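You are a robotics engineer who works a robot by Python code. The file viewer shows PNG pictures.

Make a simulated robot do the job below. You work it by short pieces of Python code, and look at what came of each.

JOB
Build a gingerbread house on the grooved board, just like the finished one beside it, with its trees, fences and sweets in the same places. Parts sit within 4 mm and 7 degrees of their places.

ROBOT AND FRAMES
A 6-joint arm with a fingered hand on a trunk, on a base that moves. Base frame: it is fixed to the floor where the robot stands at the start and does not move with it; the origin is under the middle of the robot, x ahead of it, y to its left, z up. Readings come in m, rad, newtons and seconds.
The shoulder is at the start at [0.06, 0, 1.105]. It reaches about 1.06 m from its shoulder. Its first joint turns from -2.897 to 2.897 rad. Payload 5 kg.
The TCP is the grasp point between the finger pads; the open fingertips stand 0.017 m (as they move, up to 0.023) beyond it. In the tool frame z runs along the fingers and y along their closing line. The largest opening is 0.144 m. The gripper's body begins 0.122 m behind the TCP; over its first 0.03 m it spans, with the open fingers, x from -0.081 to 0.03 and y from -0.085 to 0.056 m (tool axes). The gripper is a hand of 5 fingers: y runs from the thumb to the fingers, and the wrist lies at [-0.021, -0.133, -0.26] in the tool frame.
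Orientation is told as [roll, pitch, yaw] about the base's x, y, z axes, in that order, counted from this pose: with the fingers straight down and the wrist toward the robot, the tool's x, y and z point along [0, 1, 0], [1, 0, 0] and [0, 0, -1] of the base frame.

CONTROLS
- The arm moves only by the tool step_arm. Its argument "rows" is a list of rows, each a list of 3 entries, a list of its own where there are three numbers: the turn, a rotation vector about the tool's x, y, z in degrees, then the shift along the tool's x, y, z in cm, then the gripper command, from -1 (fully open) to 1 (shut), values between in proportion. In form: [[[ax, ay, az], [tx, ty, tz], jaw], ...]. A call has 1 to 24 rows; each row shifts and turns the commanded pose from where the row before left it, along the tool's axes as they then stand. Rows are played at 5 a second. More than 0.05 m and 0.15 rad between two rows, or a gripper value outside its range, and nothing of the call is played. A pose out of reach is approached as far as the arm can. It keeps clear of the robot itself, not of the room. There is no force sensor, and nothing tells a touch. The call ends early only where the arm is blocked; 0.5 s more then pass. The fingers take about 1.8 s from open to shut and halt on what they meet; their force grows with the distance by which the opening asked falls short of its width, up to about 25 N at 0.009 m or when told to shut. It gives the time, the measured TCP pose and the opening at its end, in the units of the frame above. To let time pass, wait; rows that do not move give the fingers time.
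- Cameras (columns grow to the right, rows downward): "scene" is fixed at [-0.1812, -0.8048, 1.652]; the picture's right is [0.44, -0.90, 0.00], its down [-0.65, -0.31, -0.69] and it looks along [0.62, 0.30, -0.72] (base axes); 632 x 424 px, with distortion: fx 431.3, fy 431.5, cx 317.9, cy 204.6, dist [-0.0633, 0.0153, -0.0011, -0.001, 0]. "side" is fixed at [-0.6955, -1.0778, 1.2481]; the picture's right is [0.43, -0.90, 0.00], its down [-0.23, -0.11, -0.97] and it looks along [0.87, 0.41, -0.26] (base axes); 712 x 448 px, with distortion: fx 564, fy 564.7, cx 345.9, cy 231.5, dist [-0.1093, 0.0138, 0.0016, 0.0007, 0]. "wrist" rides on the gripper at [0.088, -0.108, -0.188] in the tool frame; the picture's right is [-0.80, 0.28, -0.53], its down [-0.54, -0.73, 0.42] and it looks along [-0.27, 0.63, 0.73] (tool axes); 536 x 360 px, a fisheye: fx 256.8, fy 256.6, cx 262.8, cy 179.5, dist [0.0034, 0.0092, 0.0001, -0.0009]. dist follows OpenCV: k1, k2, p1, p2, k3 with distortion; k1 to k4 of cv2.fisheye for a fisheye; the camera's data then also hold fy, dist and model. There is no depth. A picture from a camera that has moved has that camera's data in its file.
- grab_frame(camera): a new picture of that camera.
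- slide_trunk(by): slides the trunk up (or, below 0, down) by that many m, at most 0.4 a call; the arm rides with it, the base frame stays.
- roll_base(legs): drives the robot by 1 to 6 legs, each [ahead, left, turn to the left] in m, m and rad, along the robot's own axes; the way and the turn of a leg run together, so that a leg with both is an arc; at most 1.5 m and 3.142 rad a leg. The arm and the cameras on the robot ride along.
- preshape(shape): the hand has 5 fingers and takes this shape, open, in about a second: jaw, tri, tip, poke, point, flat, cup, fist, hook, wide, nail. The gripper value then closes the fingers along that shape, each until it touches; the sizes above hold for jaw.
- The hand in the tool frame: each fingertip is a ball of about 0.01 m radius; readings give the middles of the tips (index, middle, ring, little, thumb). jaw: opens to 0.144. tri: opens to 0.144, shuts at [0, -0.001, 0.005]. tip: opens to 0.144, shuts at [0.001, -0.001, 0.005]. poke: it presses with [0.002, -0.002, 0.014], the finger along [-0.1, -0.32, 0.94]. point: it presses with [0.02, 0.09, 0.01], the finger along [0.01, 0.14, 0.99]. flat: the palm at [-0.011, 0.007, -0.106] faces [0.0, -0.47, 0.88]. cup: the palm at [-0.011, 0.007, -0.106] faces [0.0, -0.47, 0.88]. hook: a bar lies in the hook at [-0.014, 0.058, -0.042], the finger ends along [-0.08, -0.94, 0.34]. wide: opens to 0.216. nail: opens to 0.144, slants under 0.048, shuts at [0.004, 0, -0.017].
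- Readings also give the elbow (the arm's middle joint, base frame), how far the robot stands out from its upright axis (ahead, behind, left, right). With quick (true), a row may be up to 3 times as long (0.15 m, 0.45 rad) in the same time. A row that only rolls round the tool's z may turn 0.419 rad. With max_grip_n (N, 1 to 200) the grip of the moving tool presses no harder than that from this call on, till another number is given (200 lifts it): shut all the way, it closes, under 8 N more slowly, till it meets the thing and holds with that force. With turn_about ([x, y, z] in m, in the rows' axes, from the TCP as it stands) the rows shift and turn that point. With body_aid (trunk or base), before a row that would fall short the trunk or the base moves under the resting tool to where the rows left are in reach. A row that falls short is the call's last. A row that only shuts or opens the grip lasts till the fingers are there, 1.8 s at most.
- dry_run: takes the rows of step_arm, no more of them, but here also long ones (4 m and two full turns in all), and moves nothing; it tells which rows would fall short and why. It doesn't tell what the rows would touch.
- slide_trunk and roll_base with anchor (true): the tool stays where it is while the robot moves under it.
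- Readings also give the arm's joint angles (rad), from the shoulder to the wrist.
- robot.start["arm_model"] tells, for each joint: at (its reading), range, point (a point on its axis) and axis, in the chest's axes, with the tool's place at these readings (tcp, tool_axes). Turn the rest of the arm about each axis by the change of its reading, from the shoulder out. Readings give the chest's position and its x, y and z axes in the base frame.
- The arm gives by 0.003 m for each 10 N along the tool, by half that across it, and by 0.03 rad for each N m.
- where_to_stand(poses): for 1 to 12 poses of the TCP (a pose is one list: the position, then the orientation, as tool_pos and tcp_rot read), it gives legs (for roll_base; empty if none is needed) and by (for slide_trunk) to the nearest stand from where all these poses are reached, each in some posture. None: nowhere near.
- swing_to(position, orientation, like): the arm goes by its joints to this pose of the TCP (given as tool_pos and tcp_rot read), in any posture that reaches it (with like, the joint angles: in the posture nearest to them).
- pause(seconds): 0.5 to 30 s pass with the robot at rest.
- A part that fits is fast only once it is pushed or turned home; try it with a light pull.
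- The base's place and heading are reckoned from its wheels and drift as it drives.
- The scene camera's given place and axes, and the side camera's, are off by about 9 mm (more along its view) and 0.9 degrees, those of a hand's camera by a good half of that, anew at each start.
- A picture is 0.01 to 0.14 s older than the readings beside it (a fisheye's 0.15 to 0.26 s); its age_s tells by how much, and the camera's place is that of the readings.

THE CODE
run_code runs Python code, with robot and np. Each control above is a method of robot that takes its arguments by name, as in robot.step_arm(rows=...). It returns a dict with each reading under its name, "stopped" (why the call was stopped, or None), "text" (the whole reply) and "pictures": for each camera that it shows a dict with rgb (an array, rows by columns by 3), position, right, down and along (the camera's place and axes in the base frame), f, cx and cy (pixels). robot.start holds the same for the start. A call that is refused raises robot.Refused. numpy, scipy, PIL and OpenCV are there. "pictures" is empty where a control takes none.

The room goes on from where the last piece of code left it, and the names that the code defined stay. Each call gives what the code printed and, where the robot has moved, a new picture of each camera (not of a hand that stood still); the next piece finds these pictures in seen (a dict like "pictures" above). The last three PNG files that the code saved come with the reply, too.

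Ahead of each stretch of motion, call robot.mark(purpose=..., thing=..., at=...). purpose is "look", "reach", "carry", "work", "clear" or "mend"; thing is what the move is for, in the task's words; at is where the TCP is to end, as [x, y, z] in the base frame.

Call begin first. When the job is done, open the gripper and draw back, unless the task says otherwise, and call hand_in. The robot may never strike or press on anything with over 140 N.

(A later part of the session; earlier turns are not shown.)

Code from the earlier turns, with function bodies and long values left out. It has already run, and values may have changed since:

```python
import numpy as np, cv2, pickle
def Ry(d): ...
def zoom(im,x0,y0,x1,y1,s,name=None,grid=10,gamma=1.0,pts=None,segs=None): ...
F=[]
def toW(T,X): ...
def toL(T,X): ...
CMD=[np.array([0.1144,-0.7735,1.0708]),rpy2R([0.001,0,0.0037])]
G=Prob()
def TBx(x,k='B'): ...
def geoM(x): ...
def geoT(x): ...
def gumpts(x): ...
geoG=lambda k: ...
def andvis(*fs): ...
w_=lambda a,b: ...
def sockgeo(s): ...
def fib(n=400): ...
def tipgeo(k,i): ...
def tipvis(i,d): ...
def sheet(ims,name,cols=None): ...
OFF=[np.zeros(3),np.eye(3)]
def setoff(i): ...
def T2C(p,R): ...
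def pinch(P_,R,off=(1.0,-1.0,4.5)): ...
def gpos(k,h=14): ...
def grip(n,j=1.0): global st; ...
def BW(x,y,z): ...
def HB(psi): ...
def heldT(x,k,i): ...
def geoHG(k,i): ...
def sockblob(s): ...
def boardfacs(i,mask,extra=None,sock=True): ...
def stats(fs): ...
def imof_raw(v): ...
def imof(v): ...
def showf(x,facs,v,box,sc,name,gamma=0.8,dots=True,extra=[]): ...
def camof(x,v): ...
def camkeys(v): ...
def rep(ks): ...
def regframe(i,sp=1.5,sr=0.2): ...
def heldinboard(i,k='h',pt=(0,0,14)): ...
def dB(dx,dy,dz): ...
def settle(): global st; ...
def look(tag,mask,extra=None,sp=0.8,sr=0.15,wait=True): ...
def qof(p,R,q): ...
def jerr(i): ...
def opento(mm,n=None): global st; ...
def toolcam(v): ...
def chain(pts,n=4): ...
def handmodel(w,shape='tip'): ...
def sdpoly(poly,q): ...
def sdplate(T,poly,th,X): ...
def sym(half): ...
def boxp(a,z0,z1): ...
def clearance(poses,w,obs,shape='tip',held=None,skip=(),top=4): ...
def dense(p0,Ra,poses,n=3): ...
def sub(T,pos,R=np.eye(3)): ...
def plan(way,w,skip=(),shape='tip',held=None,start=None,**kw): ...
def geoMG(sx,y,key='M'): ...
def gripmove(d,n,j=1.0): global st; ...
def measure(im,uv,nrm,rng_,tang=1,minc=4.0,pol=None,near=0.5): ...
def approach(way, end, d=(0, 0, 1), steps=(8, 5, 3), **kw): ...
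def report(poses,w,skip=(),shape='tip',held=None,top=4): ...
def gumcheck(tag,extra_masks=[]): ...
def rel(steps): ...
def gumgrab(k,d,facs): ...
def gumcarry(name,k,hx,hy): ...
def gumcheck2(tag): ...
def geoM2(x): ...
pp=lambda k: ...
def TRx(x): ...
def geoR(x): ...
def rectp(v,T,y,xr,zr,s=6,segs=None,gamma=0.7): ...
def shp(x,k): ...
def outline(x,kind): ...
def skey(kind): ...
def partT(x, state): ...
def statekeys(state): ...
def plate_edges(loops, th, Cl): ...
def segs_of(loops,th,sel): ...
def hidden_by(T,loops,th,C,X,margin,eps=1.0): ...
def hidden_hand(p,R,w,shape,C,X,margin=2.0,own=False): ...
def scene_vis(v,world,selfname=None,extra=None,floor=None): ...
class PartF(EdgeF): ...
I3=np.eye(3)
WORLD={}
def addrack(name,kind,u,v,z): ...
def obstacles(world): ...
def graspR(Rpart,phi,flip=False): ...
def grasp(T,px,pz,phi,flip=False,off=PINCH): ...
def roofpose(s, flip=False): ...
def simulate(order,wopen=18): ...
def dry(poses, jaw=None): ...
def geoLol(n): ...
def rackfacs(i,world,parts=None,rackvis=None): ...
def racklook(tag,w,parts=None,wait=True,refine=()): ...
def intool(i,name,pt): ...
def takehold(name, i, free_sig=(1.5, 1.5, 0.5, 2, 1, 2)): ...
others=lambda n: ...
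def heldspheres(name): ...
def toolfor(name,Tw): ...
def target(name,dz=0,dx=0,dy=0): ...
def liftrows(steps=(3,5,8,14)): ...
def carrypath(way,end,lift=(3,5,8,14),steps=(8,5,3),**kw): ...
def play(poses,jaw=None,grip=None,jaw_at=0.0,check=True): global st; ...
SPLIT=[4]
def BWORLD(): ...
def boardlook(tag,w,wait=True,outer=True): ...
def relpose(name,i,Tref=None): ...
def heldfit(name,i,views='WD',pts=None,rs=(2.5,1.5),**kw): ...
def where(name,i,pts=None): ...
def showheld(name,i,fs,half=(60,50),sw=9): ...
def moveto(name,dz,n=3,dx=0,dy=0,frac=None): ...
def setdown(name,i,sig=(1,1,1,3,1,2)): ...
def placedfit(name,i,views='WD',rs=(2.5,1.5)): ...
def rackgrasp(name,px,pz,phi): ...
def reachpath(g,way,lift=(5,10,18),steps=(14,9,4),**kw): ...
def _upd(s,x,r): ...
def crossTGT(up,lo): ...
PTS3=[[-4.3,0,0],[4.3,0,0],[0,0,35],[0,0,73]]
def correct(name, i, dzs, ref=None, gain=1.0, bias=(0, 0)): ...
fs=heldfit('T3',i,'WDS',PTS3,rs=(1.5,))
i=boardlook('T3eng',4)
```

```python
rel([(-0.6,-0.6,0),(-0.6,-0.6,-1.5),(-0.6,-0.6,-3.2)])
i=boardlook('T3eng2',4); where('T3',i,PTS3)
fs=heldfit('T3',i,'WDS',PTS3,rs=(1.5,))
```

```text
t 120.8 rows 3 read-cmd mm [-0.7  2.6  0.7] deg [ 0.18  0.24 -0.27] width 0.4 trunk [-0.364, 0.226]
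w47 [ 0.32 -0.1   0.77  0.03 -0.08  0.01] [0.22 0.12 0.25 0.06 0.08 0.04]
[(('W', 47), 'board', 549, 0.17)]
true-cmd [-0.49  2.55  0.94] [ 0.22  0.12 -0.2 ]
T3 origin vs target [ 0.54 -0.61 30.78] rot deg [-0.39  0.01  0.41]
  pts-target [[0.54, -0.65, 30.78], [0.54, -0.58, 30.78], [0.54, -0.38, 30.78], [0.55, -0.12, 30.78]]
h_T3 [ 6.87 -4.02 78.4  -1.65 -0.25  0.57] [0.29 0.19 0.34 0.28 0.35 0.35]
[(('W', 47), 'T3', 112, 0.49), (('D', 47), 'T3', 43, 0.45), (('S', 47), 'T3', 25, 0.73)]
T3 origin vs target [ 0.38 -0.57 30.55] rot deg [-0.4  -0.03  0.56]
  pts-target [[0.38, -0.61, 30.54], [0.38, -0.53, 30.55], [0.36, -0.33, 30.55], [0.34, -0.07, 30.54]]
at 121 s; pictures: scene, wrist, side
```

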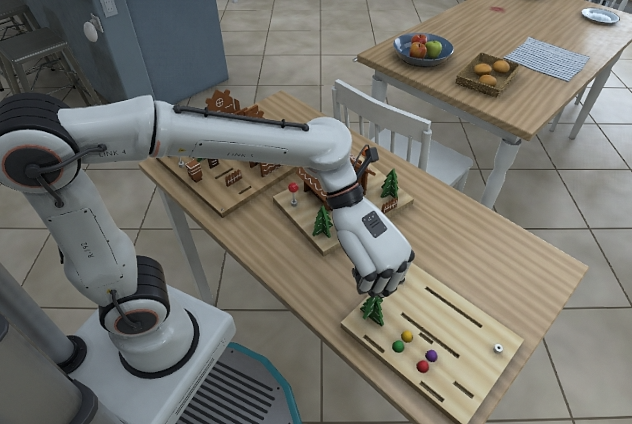

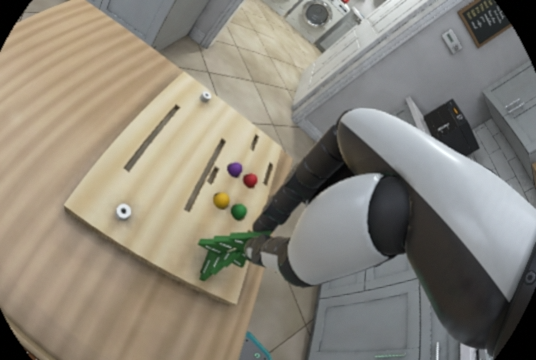

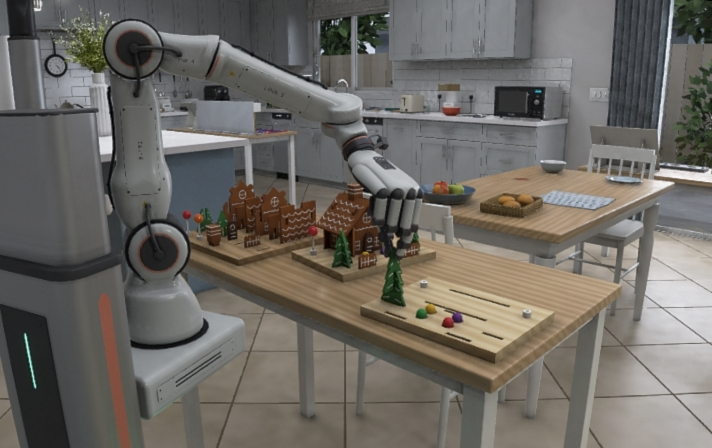

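```python
rel([(0.3,0.2,-2),(0.3,0.2,-6),(0.3,0.2,-11),(0.3,0.2,-16),(0.3,0.2,-21),(0.3,0.2,-24.5)])
i=boardlook('T3down',4); where('T3',i,PTS3)
fs=heldfit('T3',i,'WDS',PTS3,rs=(1.5,)); showheld('T3',i,fs)
```

```text
t 122.7 rows 6 read-cmd mm [-1.2  2.6  0.6] deg [ 0.18  0.24 -0.27] width 0.4 trunk [-0.364, 0.226]
w48 [ 0.4   0.02  0.15  0.1  -0.11  0.  ] [0.17 0.09 0.23 0.06 0.08 0.03]
[(('W', 48), 'board', 559, 0.17)]
true-cmd [-1.04  1.81  1.05] [ 0.26  0.08 -0.21]
T3 origin vs target [0.39 0.52 6.15] rot deg [-0.45  0.    0.55]
  pts-target [[0.39, 0.48, 6.15], [0.39, 0.56, 6.15], [0.39, 0.8, 6.15], [0.39, 1.09, 6.15]]
h_T3 [ 6.6  -4.1  78.26 -1.78 -0.19  0.3 ] [0.31 0.19 0.37 0.29 0.35 0.39]
[(('W', 48), 'T3', 103, 0.58), (('D', 48), 'T3', 40, 0.64), (('S', 48), 'T3', 21, 0.47)]
T3 origin vs target [0.64 0.43 6.31] rot deg [-0.58  0.06  0.28]
  pts-target [[0.64, 0.41, 6.32], [0.64, 0.45, 6.31], [0.68, 0.79, 6.31], [0.72, 1.17, 6.31]]
at 123 s; pictures: scene, wrist, side, a.png, b.png, c.png
```

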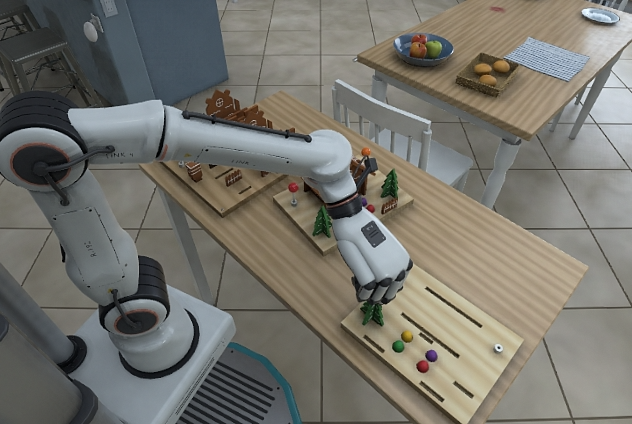

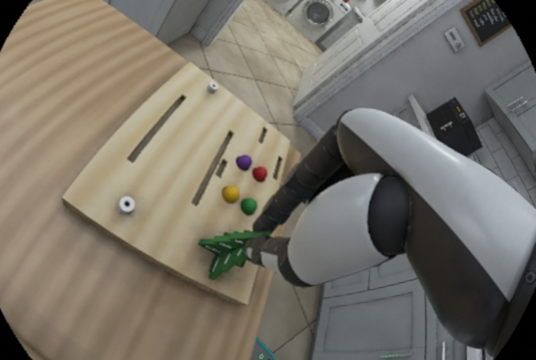

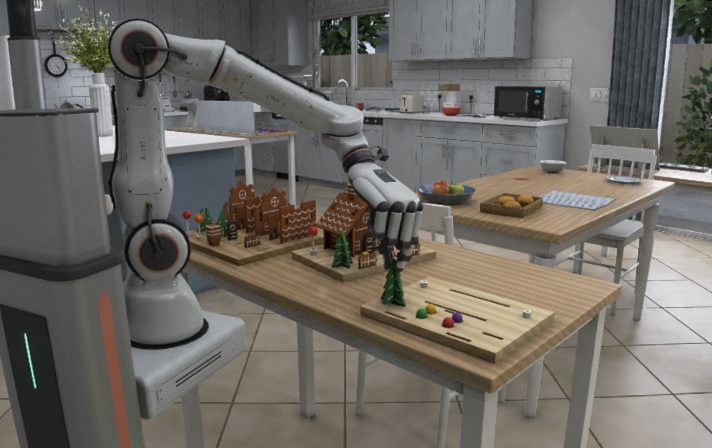

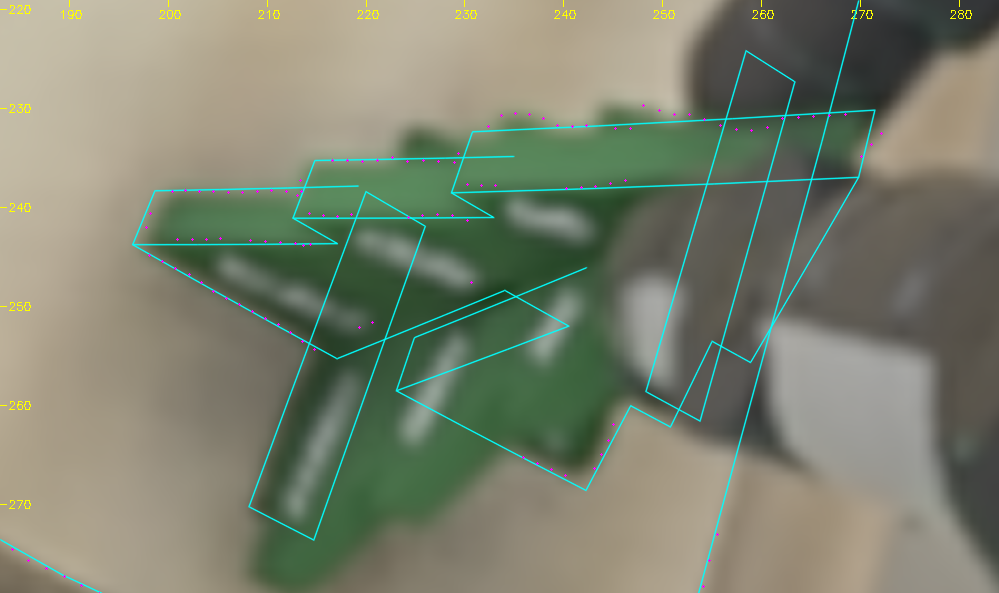

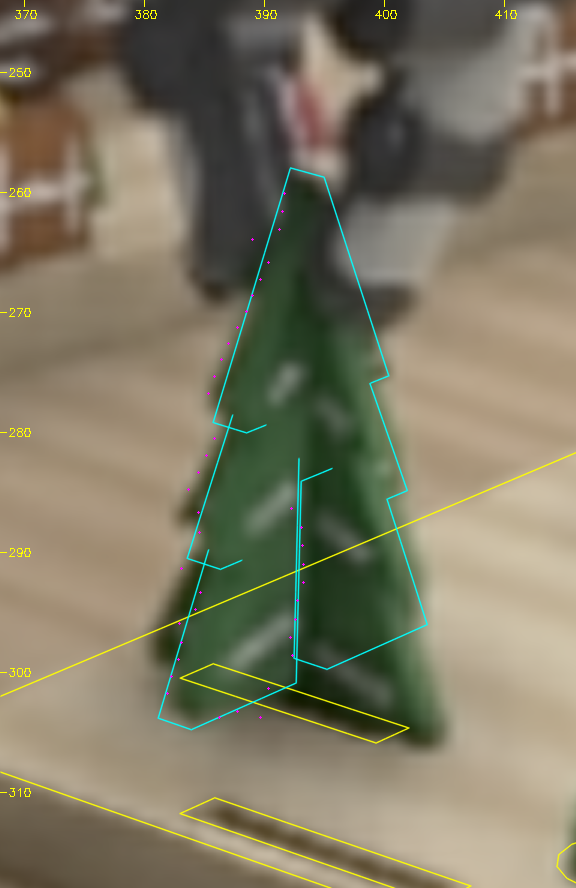

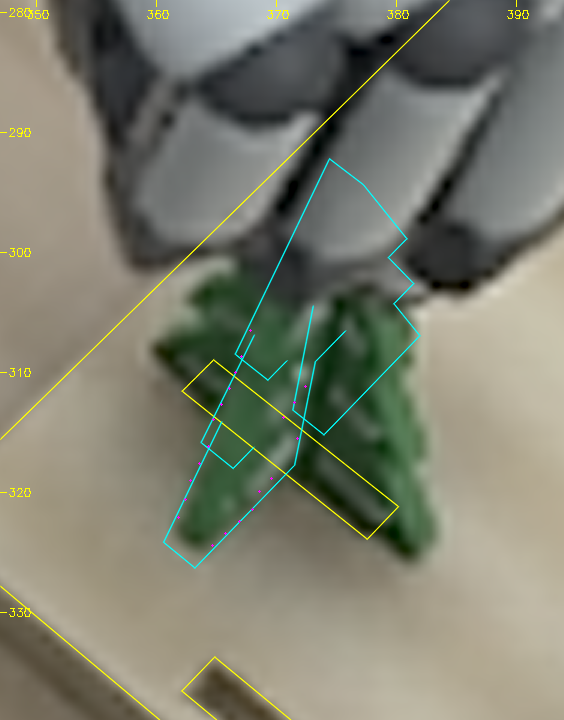

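```python
robot.mark(purpose='clear',thing='upper half of the left tree',at=list(CMD[0]+[0,0,0.05]))
setdown('T3',i,(1,1,4,2,2,2)); opento(20); G.x['b_T3'][2]=0.5; G.pr['b_T3'][0][2]=1
i=boardlook('T3free',20,wait=False); fs=placedfit('T3',i,'WDS'); showheld('T3',i,fs)
```

```text
t 124.9 width 19.5 None
w49 [ 0.35  0.02  0.18  0.11 -0.12  0.01] [0.17 0.09 0.25 0.06 0.08 0.03]
[(('W', 49), 'board', 553, 0.17)]
true-cmd [-1.08  1.81  1.18] [ 0.28  0.08 -0.2 ]
b_T3 [-111.7   -60.53    0.39   -0.55    0.16   -0.43] [0.43 0.58 0.98 0.49 0.51 0.79]
[(('W', 49), 'T3', 98, 0.64), (('D', 49), 'T3', 35, 0.74), (('S', 49), 'T3', 11, 0.47)]
T3 origin vs target [ 0.3  -0.2   0.39] rot deg [-0.55  0.16 -0.43]
at 125 s; pictures: scene, wrist, side, a.png, b.png, c.png
```

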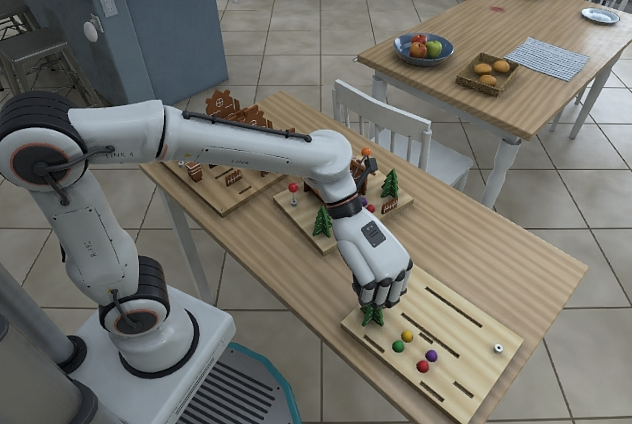

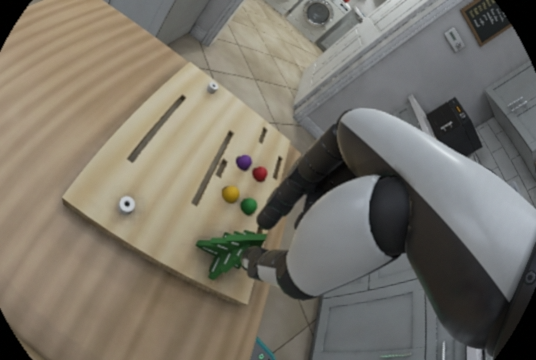

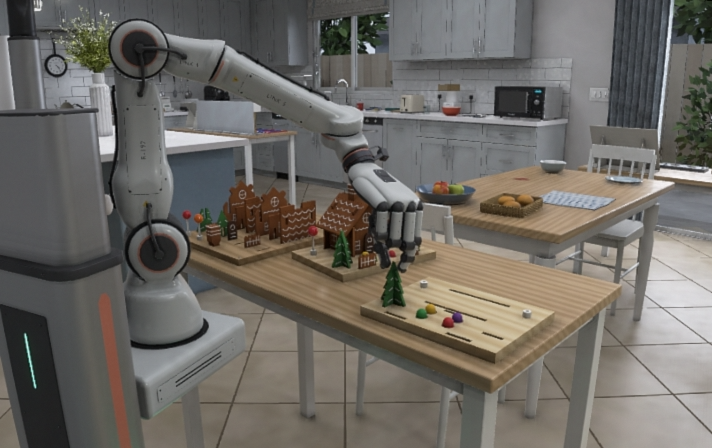

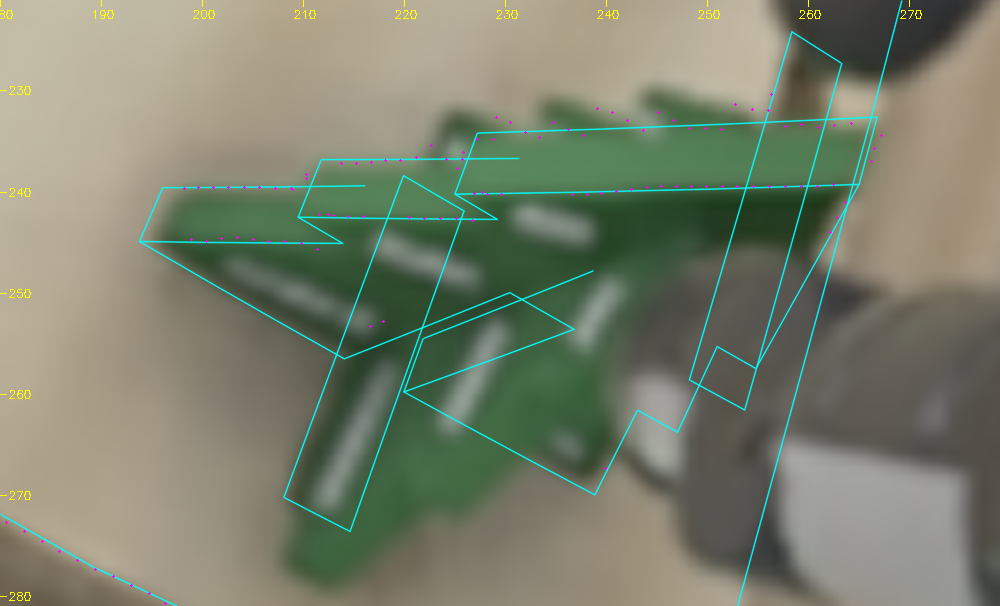

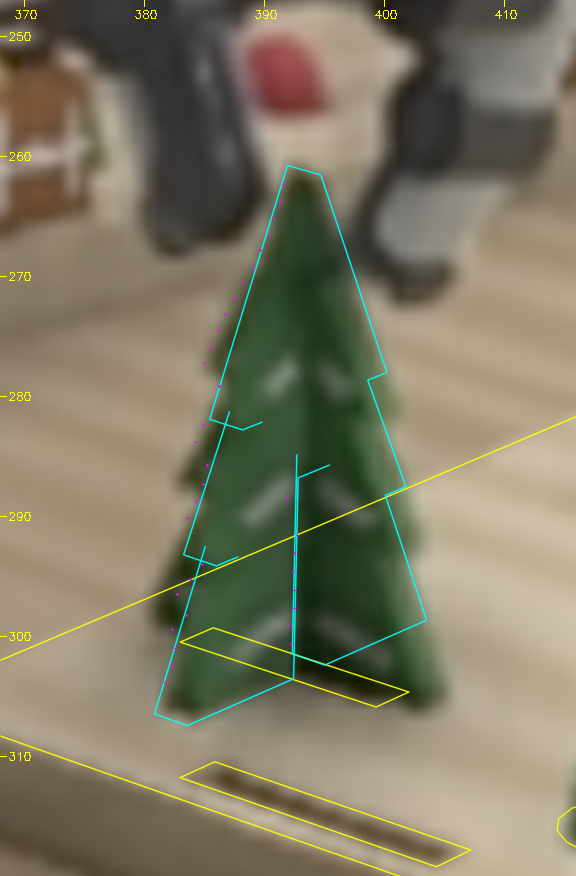

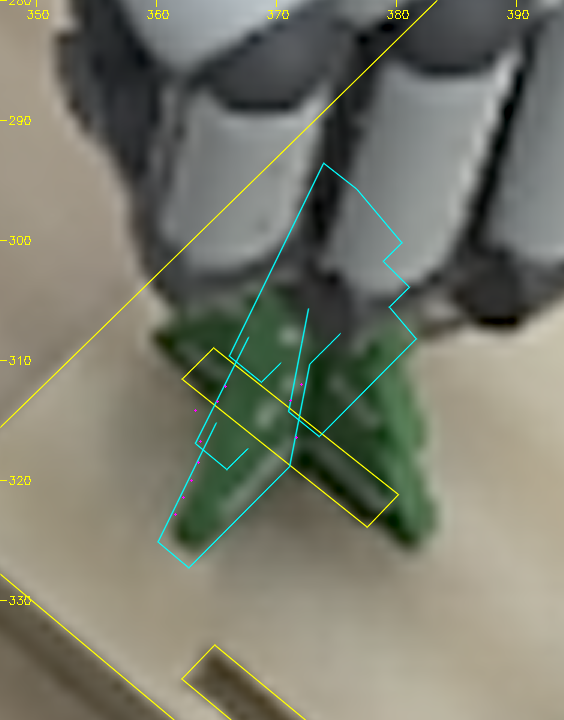

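```python
OFF[0]=np.array([0.001,0.001,0.0]); OFF[1]=I3; OBS=obstacles(WORLD)
g=rackgrasp('F2',5,18,8)
way=[(CMD[0]+[0.02,0.005,0.06],CMD[1]),(np.array([0.46,-0.61,0.985]),HB(-25)@Ry(-5)),(np.array([0.51,-0.40,0.985]),HB(40)@Ry(-7)),T2C(g[0]+[-0.005,-0.005,0.11],g[1])]
poses=reachpath(g,way,v=0.047,w=0.149); report(poses,20,('board','rack','table'),top=6); assert dry(poses)
robot.mark(purpose='reach',thing='right fence',at=list(g[0]))
SPLIT[0]=3; play(poses)
i=racklook('aroundF2',20); print('pinch point in tool',intool(i,'F2',[5,0,18])); stats(F[i]['facs'])
showf(G.x,F[i]['facs'],('W',i),(170,150,310,290),7,'a.png',gamma=0.6)
```

```text
31 rows err 0.0 smin 0.074 step 0.2 q [ 0.06  0.01  0.    2.18  0.59  0.96 -2.15] [(4.2, 'T4', 'thumb', 0), (5.1, 'T3', 'thumb', 0), (5.9, 'F2', 'thumb', 88), (16.5, 'W2', 'little', 92), (26.0, 'R2', 'little', 92), (38.1, 'mhouse', 'index', 47)]
every row is in reach
t 132.9 rows 31 read-cmd mm [2.2 0.6 0.2] deg [ 0.32 -0.13 -0.24] width 19.4 trunk [-0.364, 0.226]
w50 [-0.24 -0.18 -0.93 -0.09 -0.04  0.03] [0.08 0.07 0.13 0.04 0.08 0.03]
true-cmd [ 1.28  1.18 -0.48] [ 0.24 -0.11 -0.2 ]
pinch point in tool [ 1.131  -2.1389  4.4896]
[(('W', 50), 'F2', 38, 0.35), (('W', 50), 'door', 20, 0.25), (('W', 50), 'T2', 77, 0.34), (('W', 50), 'F1', 14, 0.23), (('W', 50), 'T1', 65, 0.29), (('W', 50), 'R2', 215, 0.34), (('W', 50), 'W2', 20, 0.28), (('W', 50), 'G1', 7, 0.74), (('W', 50), 'rack', 250, 0.22), (('W', 50), 'lolR', 21, 0.39), (('W', 50), 'lolO', 23, 0.24)]
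at 133 s; pictures: scene, wrist, side, a.png
```

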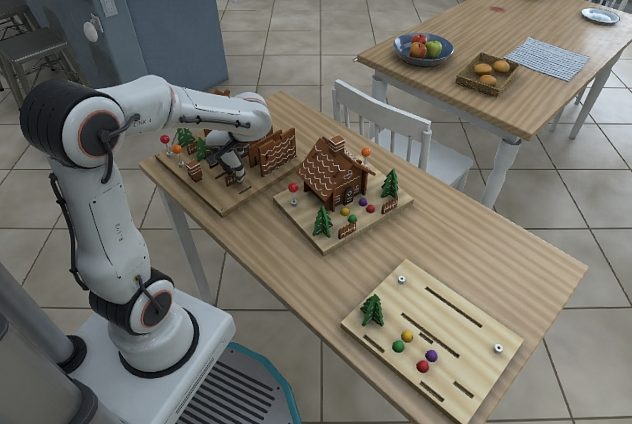

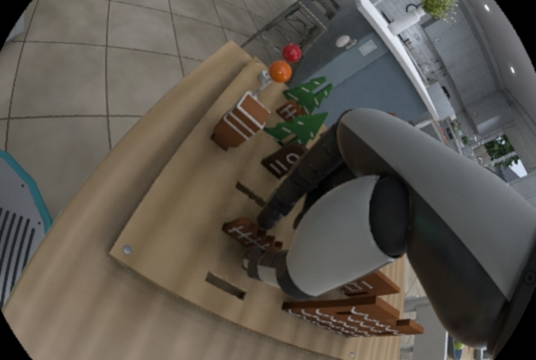

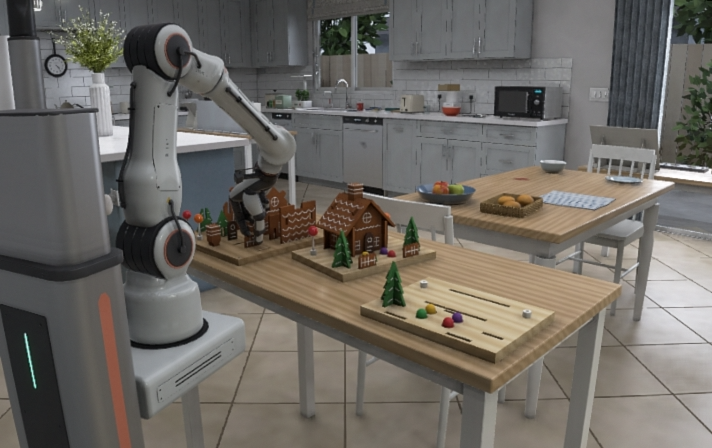

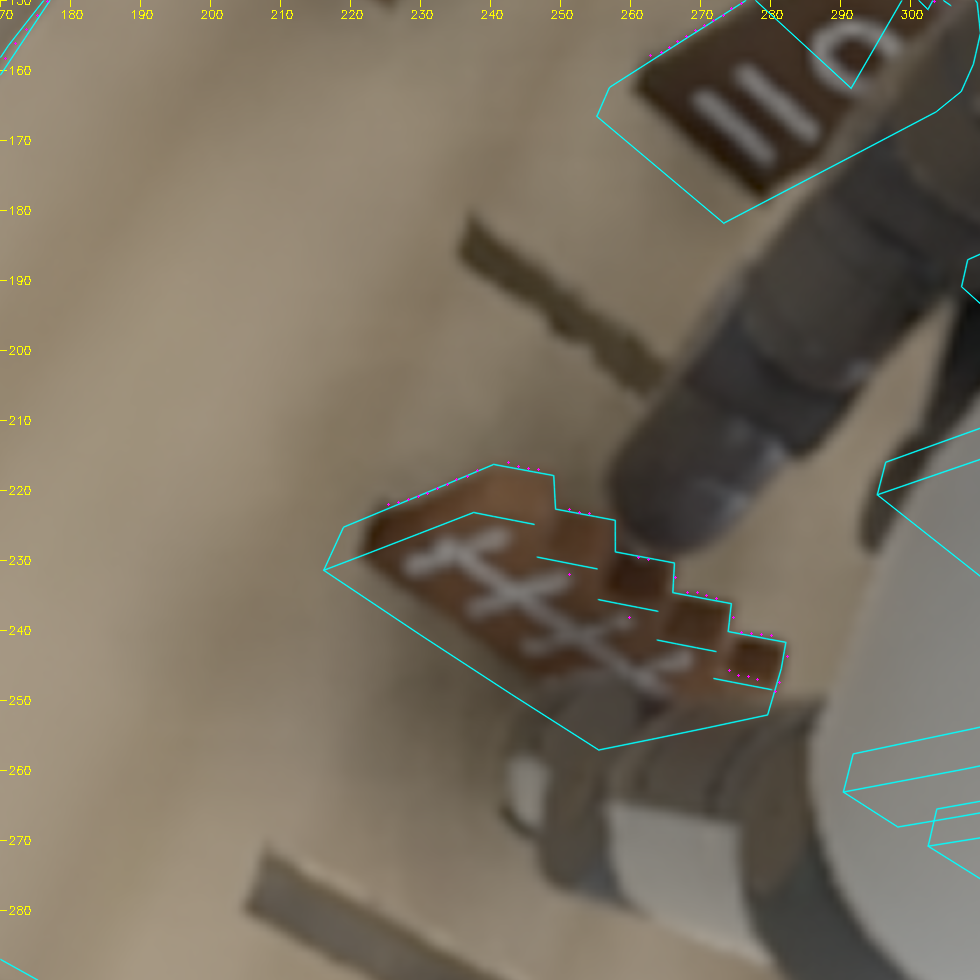

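```python
grip(12)
i=racklook('gripF2',4,others('F2'),wait=False); fs=takehold('F2',i)
OFF[0]=np.array([-0.0003,0.0018,0.0008]); OFF[1]=I3; OBS=obstacles(WORLD)
e=T2C(*toolfor('F2',target('F2',10+14)))
way=[(CMD[0]+[-0.005,-0.005,0.125],CMD[1]),(np.array([0.495,-0.42,0.99]),HB(50)@Ry(-8)),(np.array([0.42,-0.66,0.975]),HB(12)@Ry(-8)),(e[0]+[0.03,0.0,0.06],e[1])]
poses=carrypath(way,e,v=0.047,w=0.149); report(poses,4,('board','rack','table'),held=heldspheres('F2'),top=6); ok=dry(poses)
```

```text
t 134.9 width 3.8 None tips [[2.2, 11.0, 6.8], [-11.4, -4.9, -75.3], [0.2, -11.6, 4.0]]
w51 [-0.14 -0.23 -0.86 -0.09  0.01  0.03] [0.08 0.07 0.13 0.04 0.08 0.03]
true-cmd [ 1.35  1.21 -0.5 ] [ 0.24 -0.06 -0.22]
r_F2 [98.32 75.01  0.42 -1.28 -0.01  0.37] [0.55 0.72 0.48 1.33 0.88 0.77]
[(('W', 51), 'F2', 29, 0.15)]
h_F2 [ 7.671  -0.6388 21.5458] [-1.48  7.96  0.7 ]
28 rows err 0.0 smin 0.099 step 0.11 q [ 1.57  0.25  0.    1.84  0.54  1.02 -2.05] [(15.6, 'gRed', 'held', 83), (17.4, 'W2', 'little', 0), (26.0, 'R2', 'little', 0), (36.1, 'mtree-1', 'held', 40), (36.1, 'mtreeX-1', 'held', 40), (42.7, 'T3', 'held', 59)]
every row is in reach
at 135 s; pictures: scene, wrist, side
```

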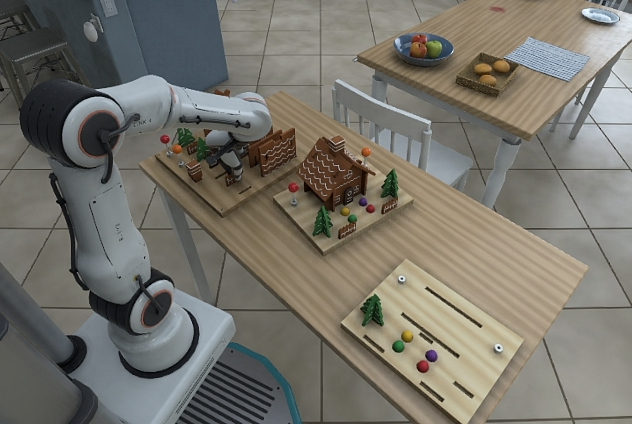

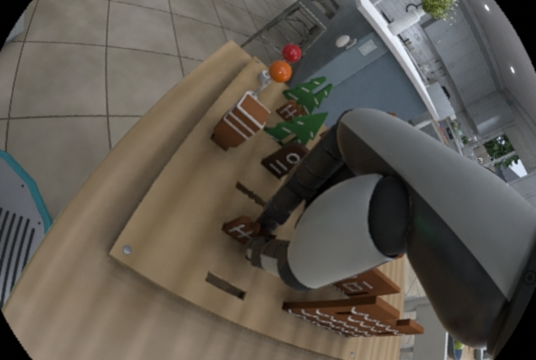

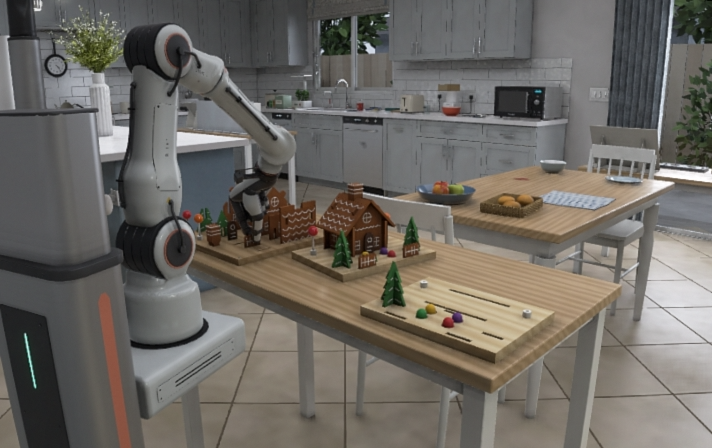

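```python
robot.mark(purpose='carry',thing='right fence',at=list(e[0]-[0,0,0.024]))
SPLIT[0]=4; play(poses)
i=boardlook('F2over',4)
G.pr['h_F2']=(G.x['h_F2'].copy(),np.array([2,2,0.7,3,2,4])); PTSF=[[-25,0,-10],[25,0,-10]]
fs=heldfit('F2',i,'WD',PTSF,rs=(3,2,1.5)); showheld('F2',i,fs)
```

```text
t 142.0 rows 28 read-cmd mm [-1.6  1.5 -0.2] deg [-0.08 -0.18 -0.13] width 2.9 trunk [-0.364, 0.226]
w52 [ 0.6  -0.82  0.08  0.03  0.08  0.1 ] [0.12 0.17 0.28 0.06 0.06 0.04]
[(('W', 52), 'board', 626, 0.2)]
true-cmd [-1.17  0.97  0.11] [-0.05  0.02 -0.01]
h_F2 [ 7.69 -1.76 20.96 -1.46 -0.4   0.47] [0.26 0.34 0.32 0.75 0.71 0.7 ]
[(('W', 52), 'F2', 57, 0.18), (('D', 52), 'F2', 33, 0.37)]
F2 origin vs target [ 0.97 -1.7  23.85] rot deg [-1.47 -0.46  0.46]
  pts-target [[1.05, -2.16, 23.66], [1.05, -1.76, 24.05]]
at 142 s; pictures: scene, wrist, side, a.png, b.png
```

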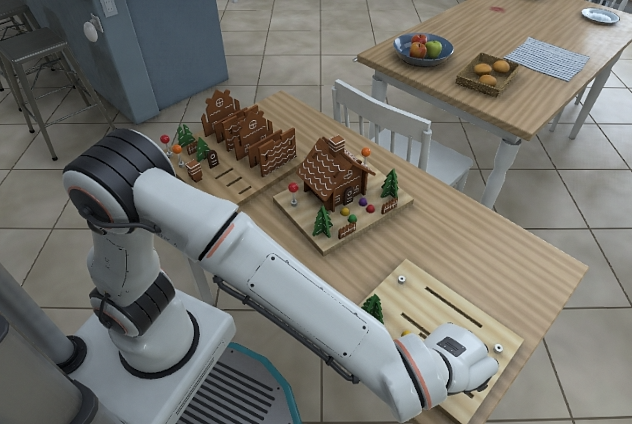

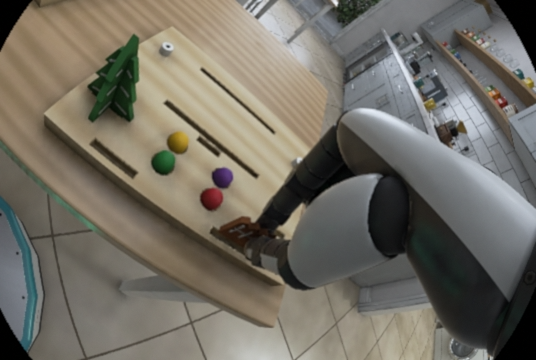

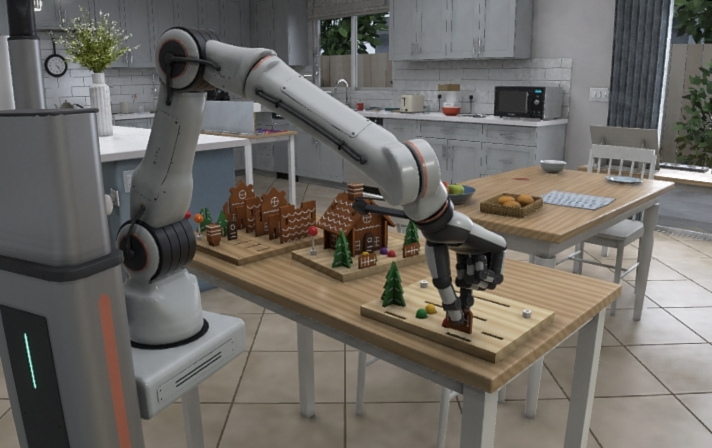

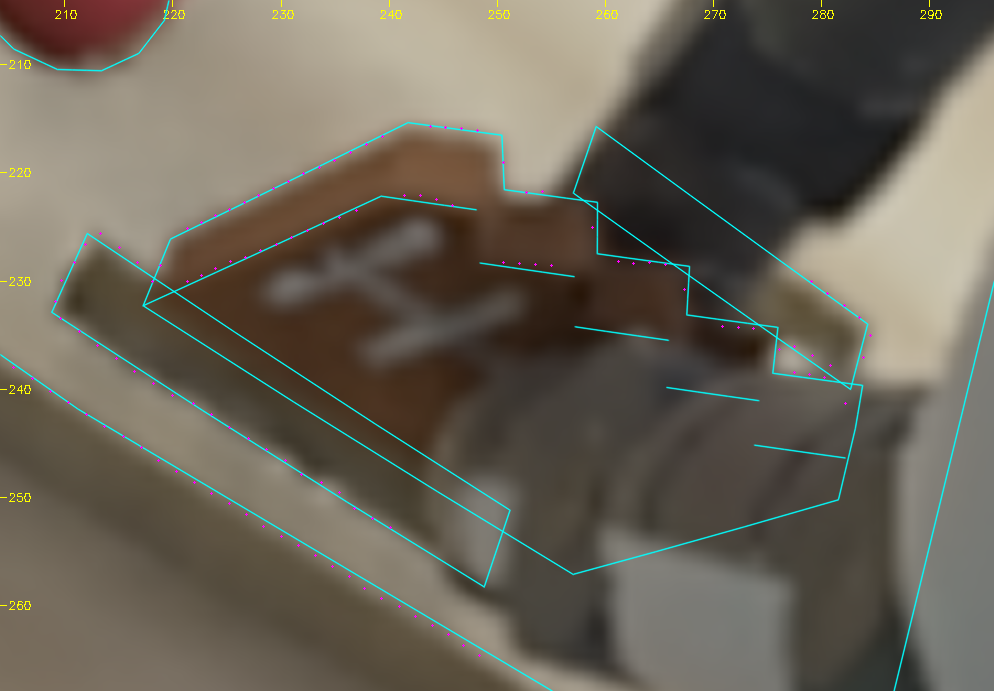

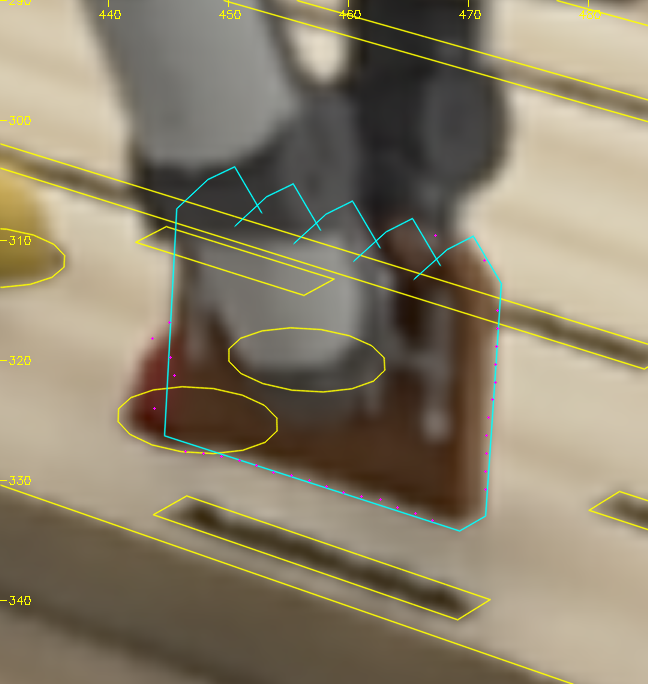

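```python
def errs(name,i,pts):
    T=relpose(name,i)[0]; TB_=TBx(G.x); pts=np.array(pts,float); return toL(TB_,toW(T,pts))-toL(TB_,toW(target(name),pts))
def quietlook(tag,w):
    import io,contextlib
    with contextlib.redirect_stdout(io.StringIO()): i=boardlook(tag,w)
    f=F[i]['facs'][0]; r=f.res(G.x); assert len(r)>120 and np.sqrt(np.mean(r**2))*f.sig<0.4, ('poor board fit',len(r),np.sqrt(np.mean(r**2))*f.sig)
    return i
def trim(name,pts,w,mouth,i=None,tol=(0.6,0.45),n=3):
    for k in range(n+1):
        if i is None or k>0: i=quietlook(name+'trim',w)
        E=errs(name,i,pts); m=E.mean(0); print(' err',np.round(E,2).tolist())
        if abs(m[0])<tol[0] and abs(m[1])<tol[1] and m[2]<mouth+2.2: return i,m
        if k==n: return i,m
        d=-0.8*m[:2]; dz=min(0,mouth+1.2-m[2]) if m[2]>mouth else mouth+0.8-m[2]
        rel([(d[0],d[1],max(dz*0.4,dz)),(d[0],d[1],dz)])
def enter(name,pts,w,mouth,m,depth=3.0):
    d=-0.6*m[:2]; dz=mouth-depth-m[2]
    rel([(d[0],d[1],dz*0.3),(d[0],d[1],dz*0.65),(d[0],d[1],dz)])
    i=quietlook(name+'enter',w); E=errs(name,i,pts); print(' entered',np.round(E,2).tolist()); return i,E.mean(0)
def home(name,pts,w,m,to=0.0,stepmax=3.5):
    d=-0.5*m[:2]; dz=to-m[2]; n=int(np.ceil(abs(dz)/stepmax)); zs=list(dz*np.arange(1,n+1)/n*0.88)+[dz]
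    rel([(d[0],d[1],z) for z in zs])
    i=quietlook(name+'home',w); E=errs(name,i,pts); print(' home',np.round(E,2).tolist()); return i,E.mean(0)
moveto('F2',12.5,4)
i,m=trim('F2',PTSF,4,10)
i,m=enter('F2',PTSF,4,10,m)
G.pr['h_F2']=(G.x['h_F2'].copy(),np.array([1,1,1,2,2,2])); fs=heldfit('F2',i,'WD',PTSF,rs=(2,1.5)); m=errs('F2',i,PTSF).mean(0)
if m[2]<8.6:
    i,m=home('F2',PTSF,4,m); fs=heldfit('F2',i,'WD',PTSF,rs=(2,1.5))
showheld('F2',i,fs)
```

```text
t 143.5 rows 4 read-cmd mm [-0.3  2.3  1. ] deg [0.02 0.18 0.  ] width 2.8 trunk [-0.364, 0.226]
 err [[-1.06, -0.23, 13.56], [-1.06, -0.24, 13.57]]
t 144.6 rows 2 read-cmd mm [-0.3  3.   1.1] deg [ 0.03  0.18 -0.11] width 2.8 trunk [-0.364, 0.226]
 err [[-0.66, 0.93, 11.47], [-0.66, 0.92, 11.48]]
t 145.9 rows 2 read-cmd mm [-0.4  2.9 -0.2] deg [-0.08  0.22 -0.12] width 2.9 trunk [-0.364, 0.226]
 err [[0.43, 0.26, 10.74], [0.43, 0.23, 10.76]]
t 147.2 rows 3 read-cmd mm [-0.2  2.7  3.7] deg [-0.32  0.24 -0.19] width 2.9 trunk [-0.364, 0.226]
 entered [[0.27, 0.18, 10.13], [0.27, 0.12, 10.26]]
h_F2 [ 7.5  -1.24 21.09 -0.67  0.14  0.6 ] [0.28 0.32 0.61 0.92 0.84 0.7 ]
[(('W', 56), 'F2', 58, 0.33), (('D', 56), 'F2', 18, 0.44)]
F2 origin vs target [ 0.46  0.71 10.12] rot deg [0.54 0.39 0.07]
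  pts-target [[0.39, 0.77, 10.29], [0.39, 0.84, 9.95]]
at 148 s; pictures: scene, wrist, side, a.png, b.png
```

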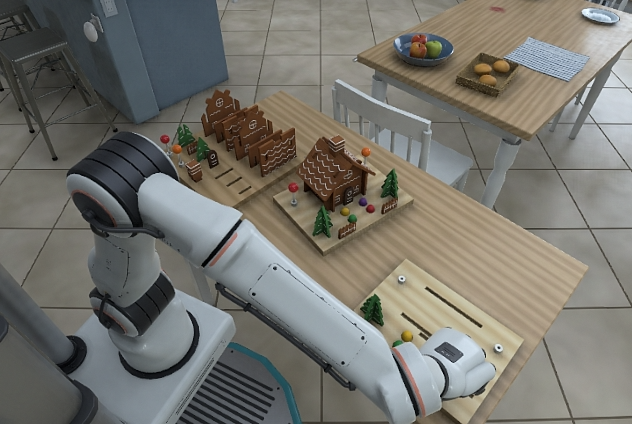

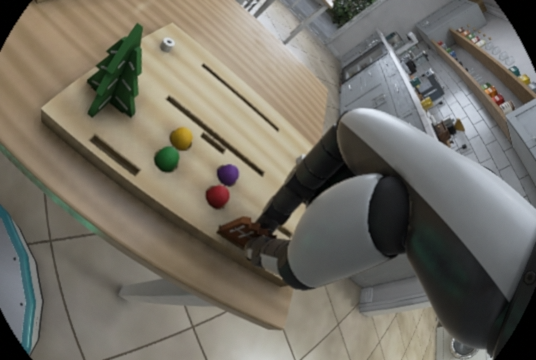

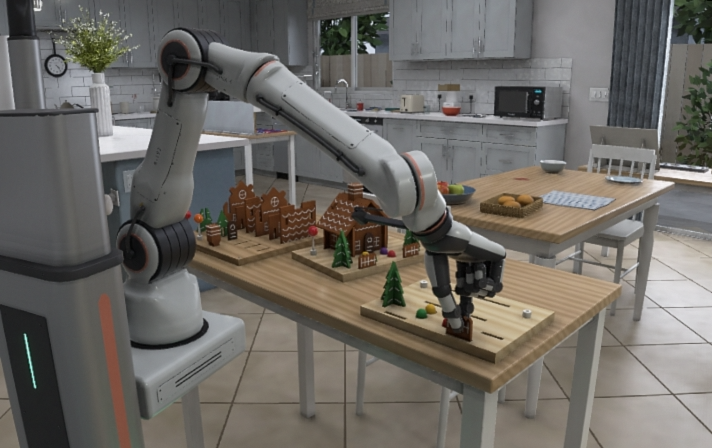

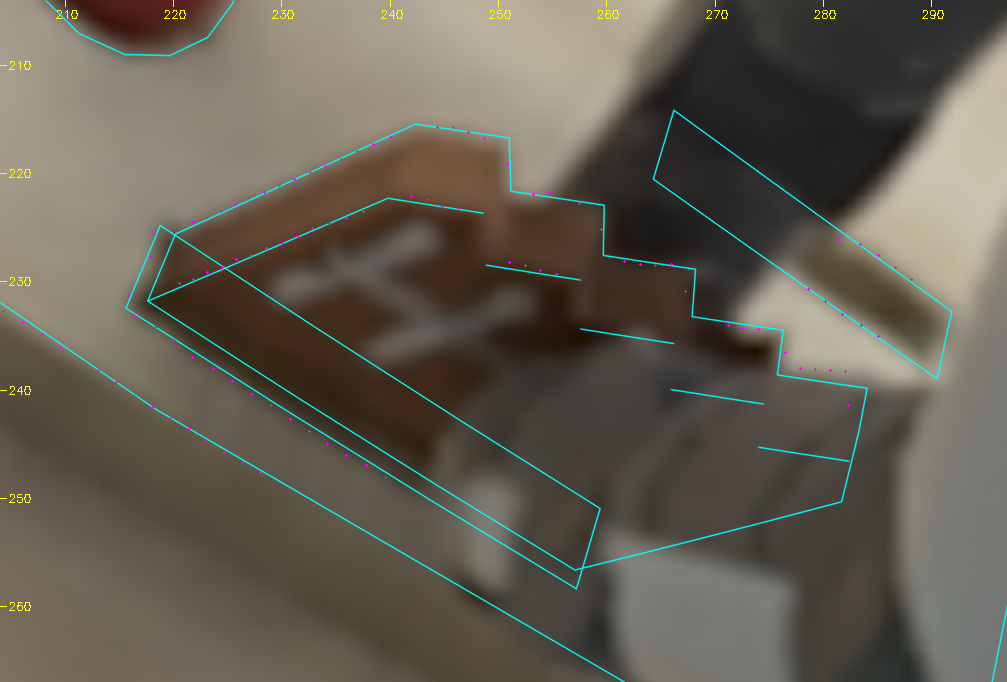

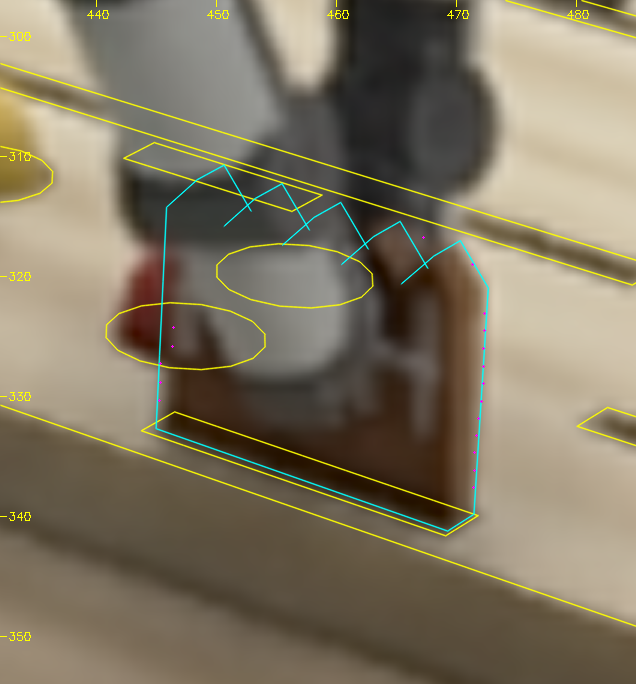

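```python
robot.mark(purpose='mend',thing='right fence',at=list(CMD[0]+[0,0,-0.007]))
rel([(0,-0.1,2.0),(-0.3,-0.7,3.4)])
i=quietlook('F2up',4); print(errs('F2',i,PTSF)); fs=heldfit('F2',i,'WD',PTSF,rs=(1.5,))
zoom(F[i]['wrist'],205,205,275,265,14,'a.png',gamma=0.45);
```

```text
t 148.4 rows 2 read-cmd mm [-0.4  2.1 -0.1] deg [-0.01  0.25 -0.17] width 2.9 trunk [-0.364, 0.226]
[[ 0.1981 -0.0136 10.6765]
 [ 0.1961  0.1028 10.2517]]
h_F2 [ 7.57 -1.13 20.99  0.46 -0.61  0.68] [0.28 0.32 0.63 0.93 0.84 0.7 ]
[(('W', 57), 'F2', 58, 0.36), (('D', 57), 'F2', 18, 0.49)]
F2 origin vs target [ 0.2   0.07 10.56] rot deg [ 1.58 -0.27  0.2 ]
  pts-target [[0.25, 0.26, 10.44], [0.25, 0.44, 10.68]]
at 149 s; pictures: scene, wrist, side, a.png
```

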